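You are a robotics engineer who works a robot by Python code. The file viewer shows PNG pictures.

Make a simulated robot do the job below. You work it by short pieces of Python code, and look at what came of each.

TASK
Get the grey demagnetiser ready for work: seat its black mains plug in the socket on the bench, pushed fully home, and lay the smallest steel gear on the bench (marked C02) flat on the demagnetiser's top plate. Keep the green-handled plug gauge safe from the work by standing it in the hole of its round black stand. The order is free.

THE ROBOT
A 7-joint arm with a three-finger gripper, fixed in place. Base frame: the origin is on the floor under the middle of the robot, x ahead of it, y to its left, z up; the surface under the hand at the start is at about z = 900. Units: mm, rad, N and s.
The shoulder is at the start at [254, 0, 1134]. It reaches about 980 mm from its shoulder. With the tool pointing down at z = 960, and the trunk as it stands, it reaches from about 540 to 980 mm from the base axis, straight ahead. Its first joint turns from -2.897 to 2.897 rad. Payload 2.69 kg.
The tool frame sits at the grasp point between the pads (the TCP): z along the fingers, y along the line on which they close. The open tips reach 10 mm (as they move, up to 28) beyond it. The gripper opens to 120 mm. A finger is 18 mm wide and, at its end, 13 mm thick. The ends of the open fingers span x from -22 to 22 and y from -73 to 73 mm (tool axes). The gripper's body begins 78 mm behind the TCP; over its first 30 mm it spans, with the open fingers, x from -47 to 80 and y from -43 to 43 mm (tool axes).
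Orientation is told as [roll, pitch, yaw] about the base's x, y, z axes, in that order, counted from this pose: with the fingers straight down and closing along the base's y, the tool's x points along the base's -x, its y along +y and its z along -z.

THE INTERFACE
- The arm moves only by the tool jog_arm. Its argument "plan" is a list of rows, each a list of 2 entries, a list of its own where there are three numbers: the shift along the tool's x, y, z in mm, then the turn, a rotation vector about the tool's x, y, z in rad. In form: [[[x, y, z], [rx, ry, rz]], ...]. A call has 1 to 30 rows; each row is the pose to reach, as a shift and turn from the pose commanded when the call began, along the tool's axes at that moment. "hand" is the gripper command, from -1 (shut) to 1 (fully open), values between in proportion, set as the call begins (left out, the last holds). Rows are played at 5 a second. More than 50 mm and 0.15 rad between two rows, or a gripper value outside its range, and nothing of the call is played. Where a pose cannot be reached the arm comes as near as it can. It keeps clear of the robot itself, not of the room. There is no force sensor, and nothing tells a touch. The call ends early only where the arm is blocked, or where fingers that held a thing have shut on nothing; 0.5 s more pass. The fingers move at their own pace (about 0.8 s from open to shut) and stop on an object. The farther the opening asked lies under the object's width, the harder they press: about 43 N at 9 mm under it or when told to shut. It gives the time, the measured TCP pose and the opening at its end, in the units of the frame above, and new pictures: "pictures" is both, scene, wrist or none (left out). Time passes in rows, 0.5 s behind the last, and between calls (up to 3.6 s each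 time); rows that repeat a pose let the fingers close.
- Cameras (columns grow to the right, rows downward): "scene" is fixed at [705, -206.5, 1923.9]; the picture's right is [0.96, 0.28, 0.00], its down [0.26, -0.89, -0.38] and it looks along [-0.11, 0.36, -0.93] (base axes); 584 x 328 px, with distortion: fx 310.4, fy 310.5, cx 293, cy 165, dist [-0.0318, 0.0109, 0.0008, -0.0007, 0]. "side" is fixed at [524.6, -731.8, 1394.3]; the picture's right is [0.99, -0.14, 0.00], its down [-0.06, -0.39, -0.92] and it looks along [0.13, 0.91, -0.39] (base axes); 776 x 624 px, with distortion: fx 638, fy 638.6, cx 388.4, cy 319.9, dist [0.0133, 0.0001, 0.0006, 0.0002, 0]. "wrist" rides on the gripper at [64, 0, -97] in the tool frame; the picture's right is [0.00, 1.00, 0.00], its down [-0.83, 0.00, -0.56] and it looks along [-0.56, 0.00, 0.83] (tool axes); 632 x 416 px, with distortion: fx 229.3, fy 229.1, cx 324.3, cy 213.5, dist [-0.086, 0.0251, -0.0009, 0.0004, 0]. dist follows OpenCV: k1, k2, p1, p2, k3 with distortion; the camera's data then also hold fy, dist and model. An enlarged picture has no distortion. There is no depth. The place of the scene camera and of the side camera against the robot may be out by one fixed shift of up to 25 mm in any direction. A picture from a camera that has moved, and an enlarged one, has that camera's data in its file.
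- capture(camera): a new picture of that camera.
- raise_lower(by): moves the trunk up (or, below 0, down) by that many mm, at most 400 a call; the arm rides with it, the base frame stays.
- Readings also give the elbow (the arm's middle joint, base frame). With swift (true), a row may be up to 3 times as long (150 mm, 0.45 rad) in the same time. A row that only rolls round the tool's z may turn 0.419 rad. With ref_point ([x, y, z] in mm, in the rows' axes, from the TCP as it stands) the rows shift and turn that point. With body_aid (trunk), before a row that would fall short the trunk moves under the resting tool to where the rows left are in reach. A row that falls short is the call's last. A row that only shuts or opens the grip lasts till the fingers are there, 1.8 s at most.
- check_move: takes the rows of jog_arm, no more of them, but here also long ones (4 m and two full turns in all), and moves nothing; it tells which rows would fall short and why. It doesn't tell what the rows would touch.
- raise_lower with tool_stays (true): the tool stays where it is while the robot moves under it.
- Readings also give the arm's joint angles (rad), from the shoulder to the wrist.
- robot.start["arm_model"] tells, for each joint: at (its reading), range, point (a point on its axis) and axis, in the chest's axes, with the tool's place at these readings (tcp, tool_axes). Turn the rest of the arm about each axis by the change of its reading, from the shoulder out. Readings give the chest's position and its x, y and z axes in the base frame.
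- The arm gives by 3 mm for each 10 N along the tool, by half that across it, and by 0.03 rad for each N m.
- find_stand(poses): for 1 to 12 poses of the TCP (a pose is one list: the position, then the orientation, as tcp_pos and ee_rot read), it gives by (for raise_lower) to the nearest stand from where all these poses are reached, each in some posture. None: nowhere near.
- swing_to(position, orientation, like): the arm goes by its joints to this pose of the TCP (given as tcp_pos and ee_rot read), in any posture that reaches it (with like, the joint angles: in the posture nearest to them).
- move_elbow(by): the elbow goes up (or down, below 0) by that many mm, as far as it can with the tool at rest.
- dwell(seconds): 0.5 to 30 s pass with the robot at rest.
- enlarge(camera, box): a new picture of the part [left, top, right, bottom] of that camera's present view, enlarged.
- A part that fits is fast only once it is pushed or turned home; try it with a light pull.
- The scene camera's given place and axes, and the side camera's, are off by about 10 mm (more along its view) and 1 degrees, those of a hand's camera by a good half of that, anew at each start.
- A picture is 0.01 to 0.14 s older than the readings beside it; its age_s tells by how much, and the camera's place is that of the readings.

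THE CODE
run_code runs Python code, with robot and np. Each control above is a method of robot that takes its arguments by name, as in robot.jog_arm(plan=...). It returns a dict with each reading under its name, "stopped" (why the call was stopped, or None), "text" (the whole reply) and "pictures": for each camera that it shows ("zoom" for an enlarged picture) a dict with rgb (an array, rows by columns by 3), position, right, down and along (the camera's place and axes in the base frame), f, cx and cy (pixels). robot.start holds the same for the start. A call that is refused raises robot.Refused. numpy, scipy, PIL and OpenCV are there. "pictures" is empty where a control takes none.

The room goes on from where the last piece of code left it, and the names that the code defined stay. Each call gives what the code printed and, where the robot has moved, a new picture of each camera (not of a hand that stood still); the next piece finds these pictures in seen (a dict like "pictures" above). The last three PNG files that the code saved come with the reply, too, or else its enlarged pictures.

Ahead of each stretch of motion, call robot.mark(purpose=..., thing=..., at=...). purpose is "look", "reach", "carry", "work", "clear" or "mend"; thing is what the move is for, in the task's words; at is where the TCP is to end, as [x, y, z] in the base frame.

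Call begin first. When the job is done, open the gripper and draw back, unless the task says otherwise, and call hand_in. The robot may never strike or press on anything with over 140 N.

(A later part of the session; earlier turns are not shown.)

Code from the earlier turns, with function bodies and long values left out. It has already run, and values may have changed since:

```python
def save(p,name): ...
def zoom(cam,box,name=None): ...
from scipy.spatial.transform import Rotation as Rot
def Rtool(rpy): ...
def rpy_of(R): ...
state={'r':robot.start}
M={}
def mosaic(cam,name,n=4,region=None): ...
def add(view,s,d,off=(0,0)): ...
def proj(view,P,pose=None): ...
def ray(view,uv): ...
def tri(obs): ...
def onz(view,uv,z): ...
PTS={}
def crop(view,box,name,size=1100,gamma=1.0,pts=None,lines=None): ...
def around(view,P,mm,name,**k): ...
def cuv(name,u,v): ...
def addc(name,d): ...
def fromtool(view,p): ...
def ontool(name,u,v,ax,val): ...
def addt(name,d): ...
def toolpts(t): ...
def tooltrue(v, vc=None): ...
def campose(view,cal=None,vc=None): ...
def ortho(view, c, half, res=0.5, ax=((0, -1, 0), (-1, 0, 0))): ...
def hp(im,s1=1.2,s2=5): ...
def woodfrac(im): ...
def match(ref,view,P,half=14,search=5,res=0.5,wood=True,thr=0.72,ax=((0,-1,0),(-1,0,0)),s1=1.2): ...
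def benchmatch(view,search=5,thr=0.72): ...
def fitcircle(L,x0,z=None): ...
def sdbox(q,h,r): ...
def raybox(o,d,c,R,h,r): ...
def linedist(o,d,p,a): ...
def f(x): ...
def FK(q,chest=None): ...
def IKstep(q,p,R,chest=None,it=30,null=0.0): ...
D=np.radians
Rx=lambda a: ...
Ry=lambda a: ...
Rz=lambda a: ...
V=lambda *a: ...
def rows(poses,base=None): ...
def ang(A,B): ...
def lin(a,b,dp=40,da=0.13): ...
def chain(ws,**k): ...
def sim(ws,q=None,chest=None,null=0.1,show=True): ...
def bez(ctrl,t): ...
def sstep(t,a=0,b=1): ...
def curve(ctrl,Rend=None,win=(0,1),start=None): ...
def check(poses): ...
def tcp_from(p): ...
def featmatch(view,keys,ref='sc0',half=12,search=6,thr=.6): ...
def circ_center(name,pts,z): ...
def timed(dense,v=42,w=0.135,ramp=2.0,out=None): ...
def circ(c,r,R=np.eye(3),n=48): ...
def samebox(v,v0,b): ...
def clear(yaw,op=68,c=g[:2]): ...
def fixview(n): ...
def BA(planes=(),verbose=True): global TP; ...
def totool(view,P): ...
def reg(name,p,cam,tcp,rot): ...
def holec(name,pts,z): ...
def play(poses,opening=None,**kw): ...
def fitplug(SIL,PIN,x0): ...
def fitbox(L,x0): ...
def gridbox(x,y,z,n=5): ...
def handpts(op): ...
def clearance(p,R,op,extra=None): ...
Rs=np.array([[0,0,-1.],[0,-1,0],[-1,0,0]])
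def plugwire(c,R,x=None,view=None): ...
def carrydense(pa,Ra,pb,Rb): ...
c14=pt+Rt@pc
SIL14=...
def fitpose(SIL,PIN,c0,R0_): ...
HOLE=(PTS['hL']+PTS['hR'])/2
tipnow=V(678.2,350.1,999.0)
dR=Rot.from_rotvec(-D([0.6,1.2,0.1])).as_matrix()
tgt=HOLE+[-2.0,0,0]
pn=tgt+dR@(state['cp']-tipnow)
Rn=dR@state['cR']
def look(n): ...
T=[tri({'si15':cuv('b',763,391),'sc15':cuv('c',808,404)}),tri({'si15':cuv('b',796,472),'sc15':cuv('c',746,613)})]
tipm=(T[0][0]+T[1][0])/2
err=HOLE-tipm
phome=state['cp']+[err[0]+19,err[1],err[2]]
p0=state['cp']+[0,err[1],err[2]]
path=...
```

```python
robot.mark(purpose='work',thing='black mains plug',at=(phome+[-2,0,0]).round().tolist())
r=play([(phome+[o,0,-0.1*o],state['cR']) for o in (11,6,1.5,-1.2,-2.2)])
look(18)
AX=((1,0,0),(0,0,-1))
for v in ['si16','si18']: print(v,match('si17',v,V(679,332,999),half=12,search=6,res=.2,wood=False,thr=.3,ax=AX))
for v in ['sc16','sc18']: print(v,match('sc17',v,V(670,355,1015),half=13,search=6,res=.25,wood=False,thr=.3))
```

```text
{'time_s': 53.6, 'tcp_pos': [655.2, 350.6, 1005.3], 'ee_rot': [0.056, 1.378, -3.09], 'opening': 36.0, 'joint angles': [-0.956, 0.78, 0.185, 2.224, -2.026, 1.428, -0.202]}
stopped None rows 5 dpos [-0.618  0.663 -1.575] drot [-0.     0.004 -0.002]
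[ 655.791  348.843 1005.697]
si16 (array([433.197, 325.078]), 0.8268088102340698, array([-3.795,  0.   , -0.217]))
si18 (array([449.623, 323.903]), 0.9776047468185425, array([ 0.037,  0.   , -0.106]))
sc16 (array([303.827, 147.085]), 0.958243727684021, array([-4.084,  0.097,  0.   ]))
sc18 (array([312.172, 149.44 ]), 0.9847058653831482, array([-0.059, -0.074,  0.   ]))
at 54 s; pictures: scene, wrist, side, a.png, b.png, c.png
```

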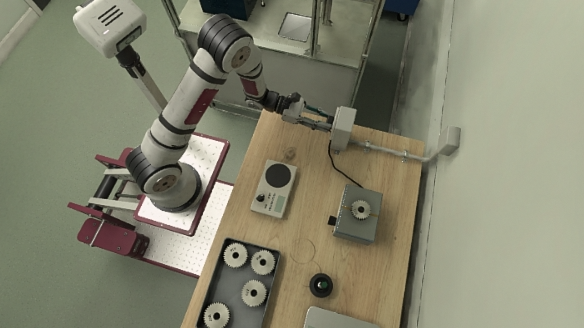

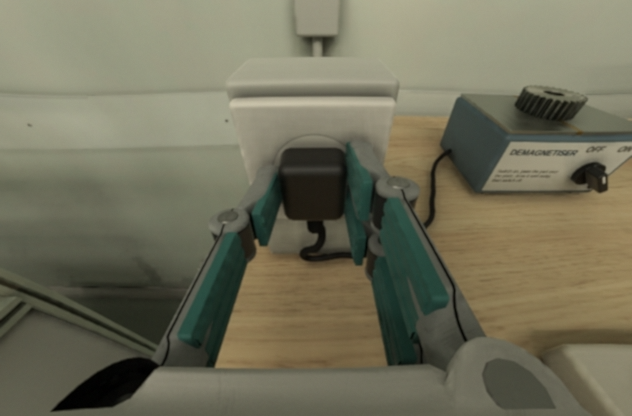

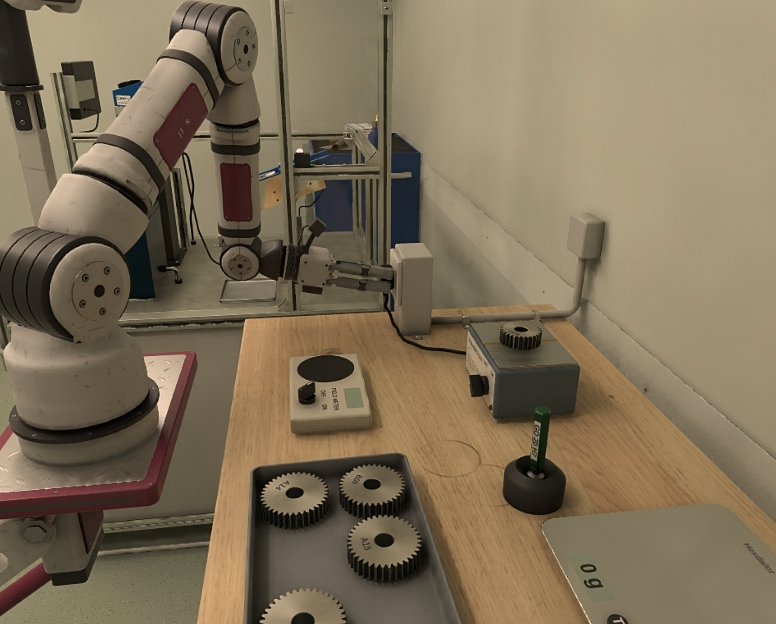

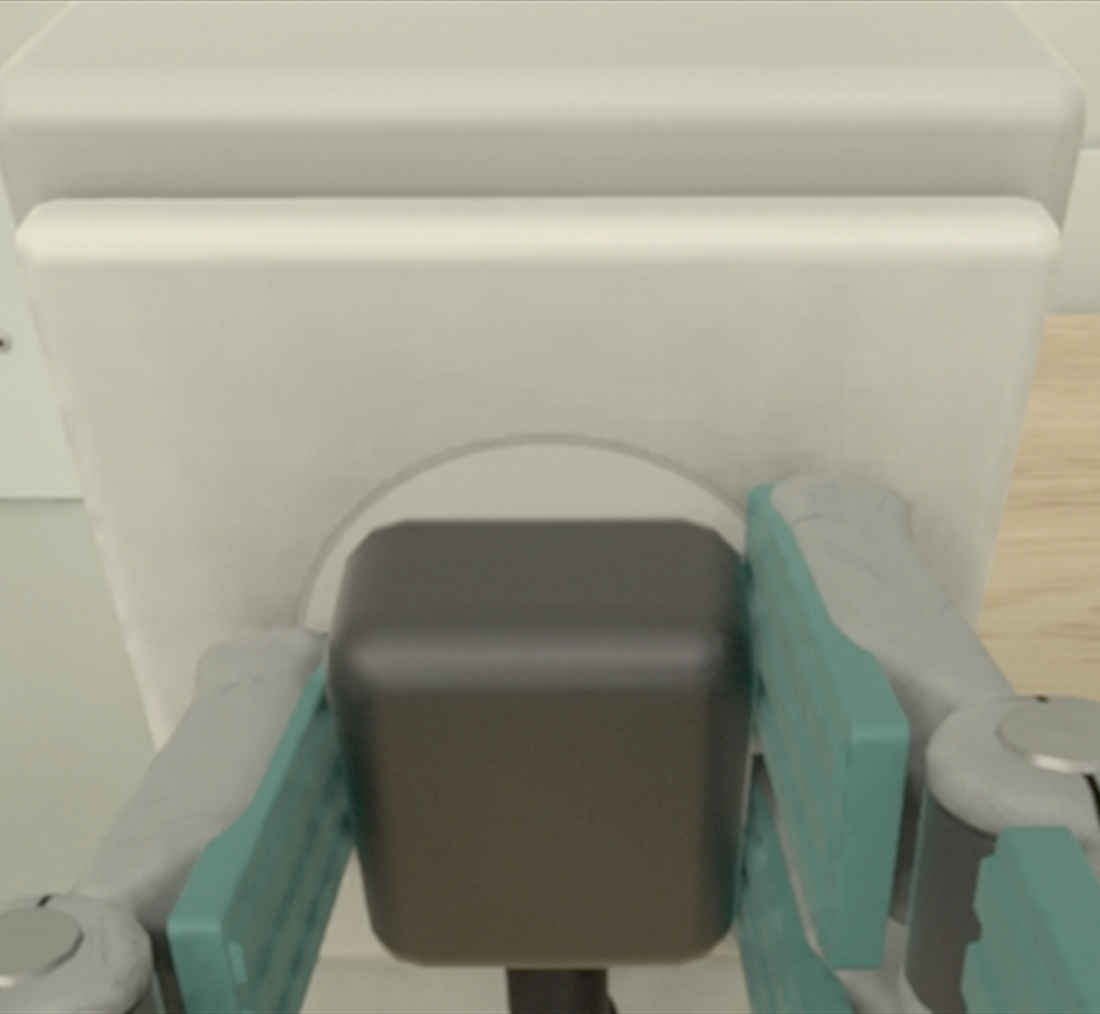

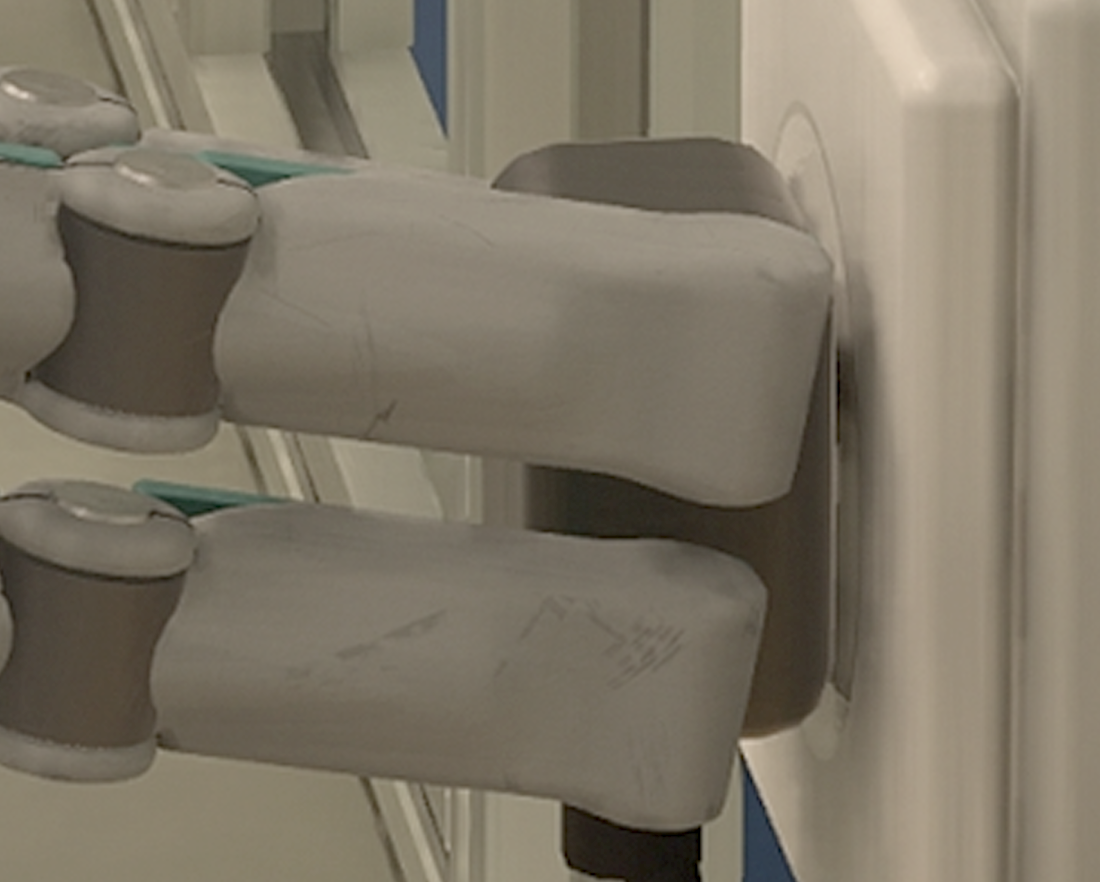

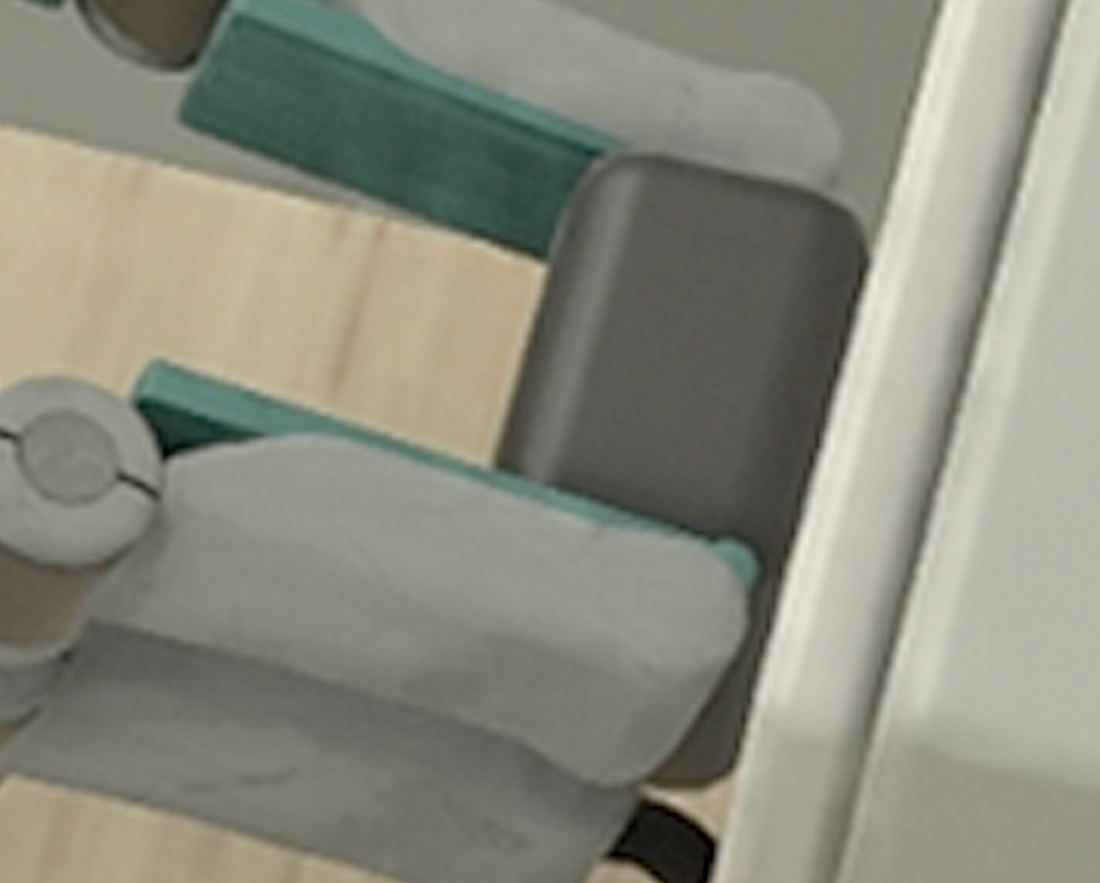

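```python
SIL18=[('sc18',cuv('c',*p)) for p in [(549,260),(500,455),(640,152),(740,172),(820,193),(862,232),(690,787)]]+[('si18',cuv('b',*p)) for p in [(565,143),(710,137),(505,170),(780,185),(833,560),(830,670),(760,737)]]
c18,R18=fitpose(SIL18,[],HOLE-[12,0,0],Rs)
c14b,R14b=fitpose([s for s in SIL14 if s[0]!='w14'],[],c14,Rs)
print('travel since pre-pose',c18-c14b,'pin tips now at x',678.25+(c18-c14b)[0],'depth',678.25+(c18-c14b)[0]-HOLE[0],'face gap',HOLE[0]-(c18[0]+12))
for v,n in [('si18','a'),('sc18','b')]: around(v,HOLE+[-14,0,0],32,n,gamma=.6,size=900,lines=plugwire(HOLE-[12,0,0],Rs,view=v))
back=state['cp']+[-75,0,45]
ret=timed(curve([state['cp']+[-45,0,8],back]),v=25,ramp=2,out=3); check(ret); sim(ret);
```

```text
fit [ 678.934  349.842 1000.377] deg [0.269 1.144 1.264] max 0.3120793556767705
fit [646.968 349.706 999.804] deg [-0.202  2.351  1.354] max 0.5782907897890324
travel since pre-pose [31.965  0.136  0.573] pin tips now at x 710.2153706246679 depth 19.242326330057153 face gap 0.03944047589754973
every row is in reach
  q [-1.13  0.64  0.2   2.33 -1.83  1.45 -0.22] err 0.0 margin [1.74 1.28 2.36 0.24 0.84 0.55 2.78] elbow [ 360.  243. 1429.] wrist [ 350.  351. 1096.] maxstep 0.04
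at 54 s; pictures: scene, wrist, side, a.png, b.png
```

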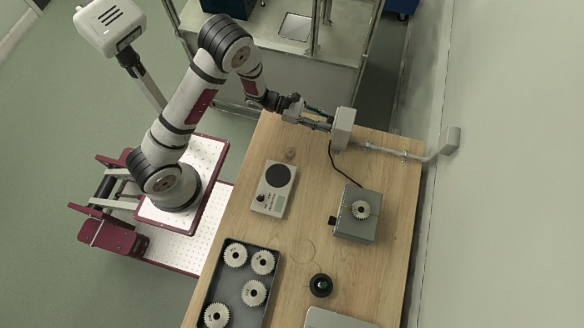

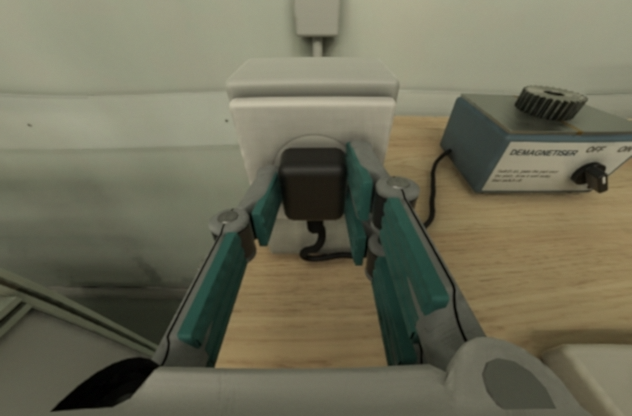

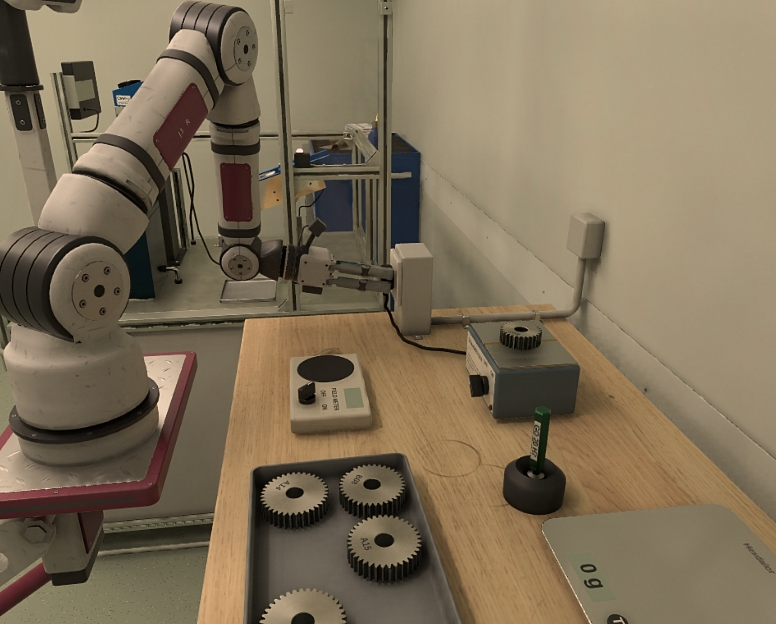

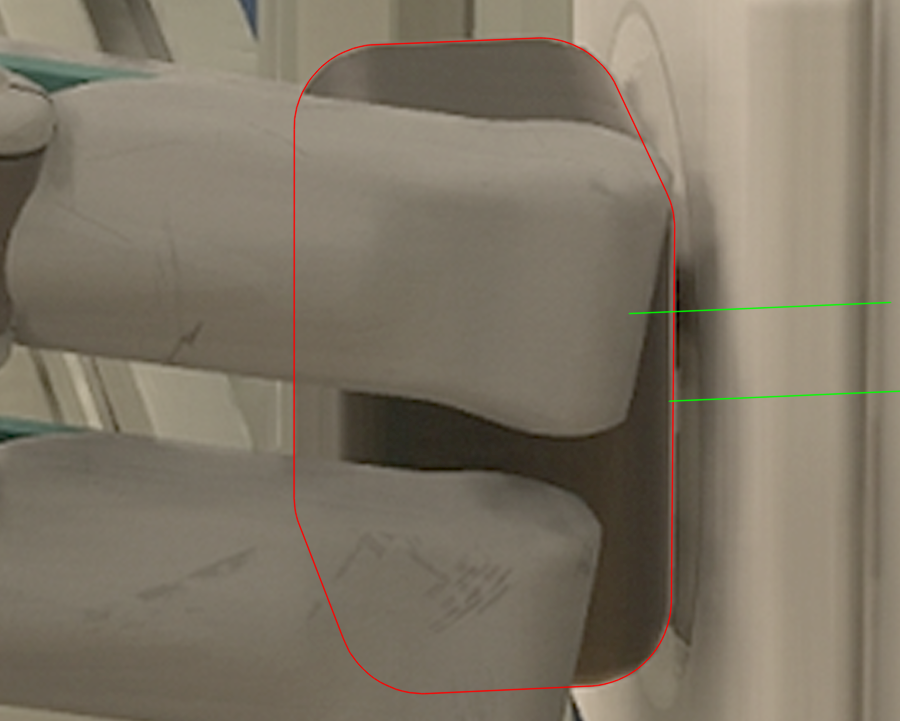

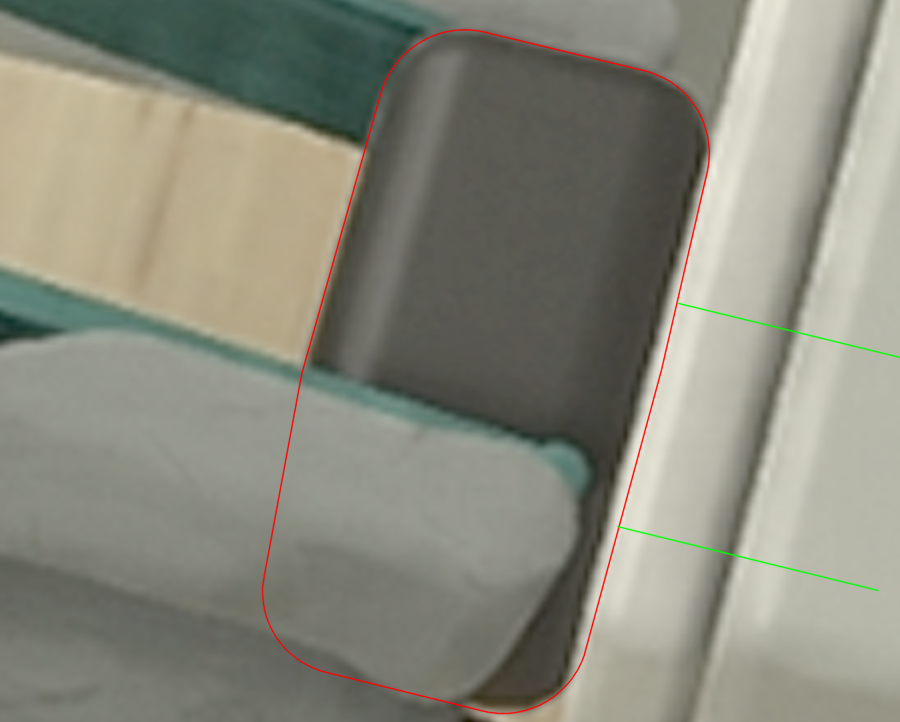

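```python
robot.mark(purpose='clear',thing='black mains plug',at=back.round().tolist())
r=play([(state['cp'],state['cR'])],opening=120)
r=play(ret)
p=zoom('side',[330,240,430,320]); reg('si19',p,'side',r['tcp_pos'],r['ee_rot'])
around('si19',HOLE+[-14,0,0],36,'a',gamma=.6,size=900,lines=plugwire(HOLE-[12,0,0],Rs,view='si19'))
p=zoom('side',[350,230,620,525],'b'); p=zoom('scene',[230,95,420,310],'c')
mosaic('side','si20',4,(230,230,700,624))
for n,P,h in [('demag corner',(790,8,985),9),('stand',(781,-185,905),14),('A14',PTS['A14'],20),('A15',PTS['A15'],20),('B08',PTS['B08'],20),('meter',PTS['d4'],20)]:
    m=match('si0','si20',V(*P),half=h,search=5,res=.4,wood=False,thr=.3); print(n,None if m is None else (round(m[1],2),m[2]))
```

```text
{'time_s': 55.3, 'tcp_pos': [654.8, 350.7, 1006.7], 'ee_rot': [0.061, 1.381, -3.081], 'opening': 119.4, 'joint angles': [-0.958, 0.78, 0.185, 2.225, -2.026, 1.431, -0.201]}
stopped None rows 1 dpos [-1.018  0.763 -0.175] drot [-0.001  0.001  0.003]
{'time_s': 57.1, 'tcp_pos': [579.4, 350.6, 1049.4], 'ee_rot': [0.061, 1.381, -3.081], 'opening': 119.4, 'joint angles': [-1.063, 0.648, 0.281, 2.328, -1.834, 1.492, -0.236]}
stopped None rows 7 dpos [-1.418  0.663 -2.475] drot [-0.001  0.001  0.003]
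si20 (1576, 1876, 3) 9 tiles; cx,cy 634.0 362.0 ['stopped', 'text', '4.02 times; it has an f, cx and cy of its own', 'pictures']
demag corner (0.95, array([ 0.247,  0.021, -0.   ]))
stand (0.98, array([ 0.228,  0.038, -0.   ]))
A14 (0.98, array([-0.035, -0.021,  0.   ]))
A15 (0.97, array([-0.014, -0.031,  0.   ]))
B08 (0.97, array([-0.013, -0.006,  0.   ]))
meter (0.94, array([-0.018, -0.025,  0.   ]))
at 57 s; pictures: scene, wrist, side, a.png, b.png, c.png
```

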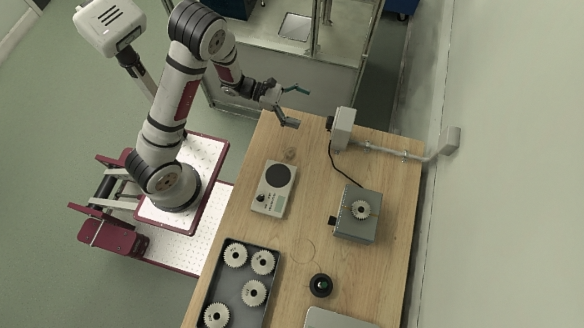

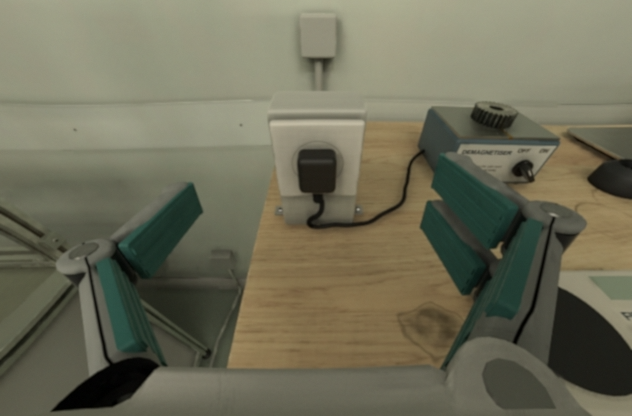

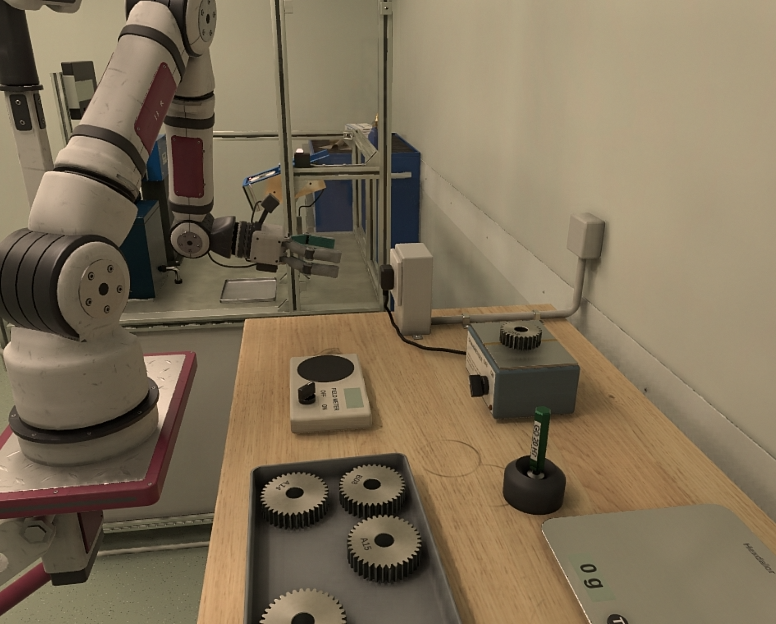

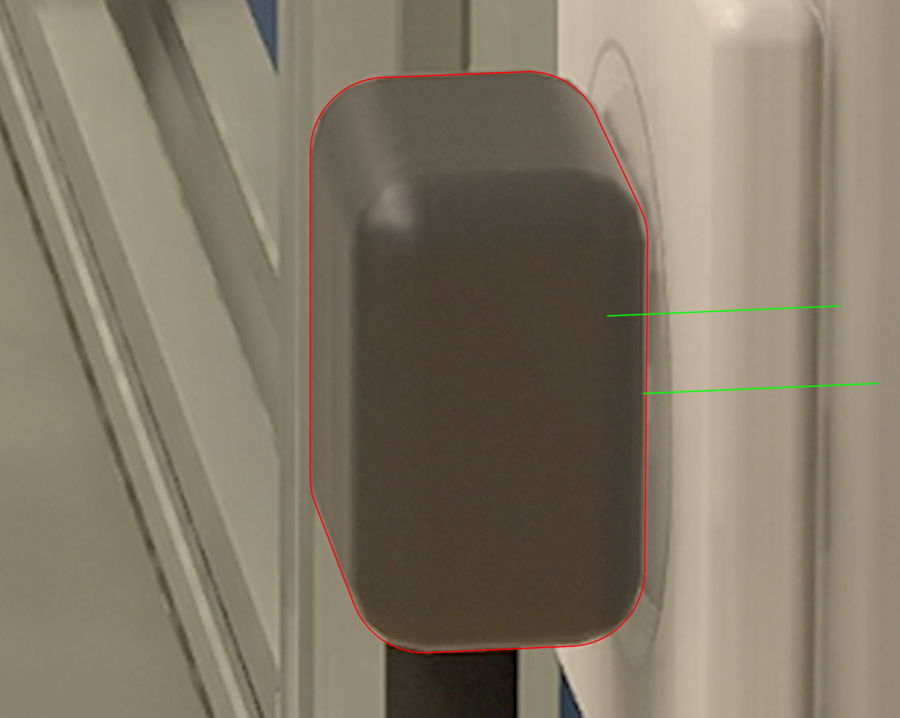

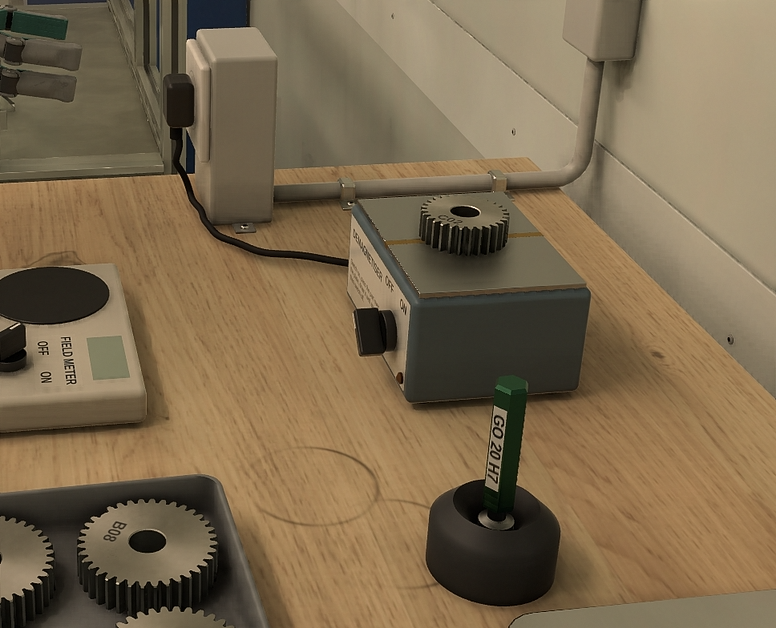

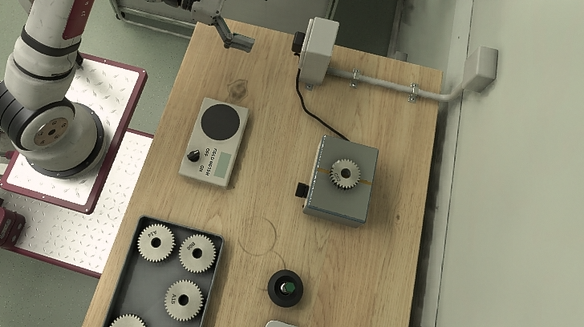

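Request:
hand_in()

```text
Handed in.
```

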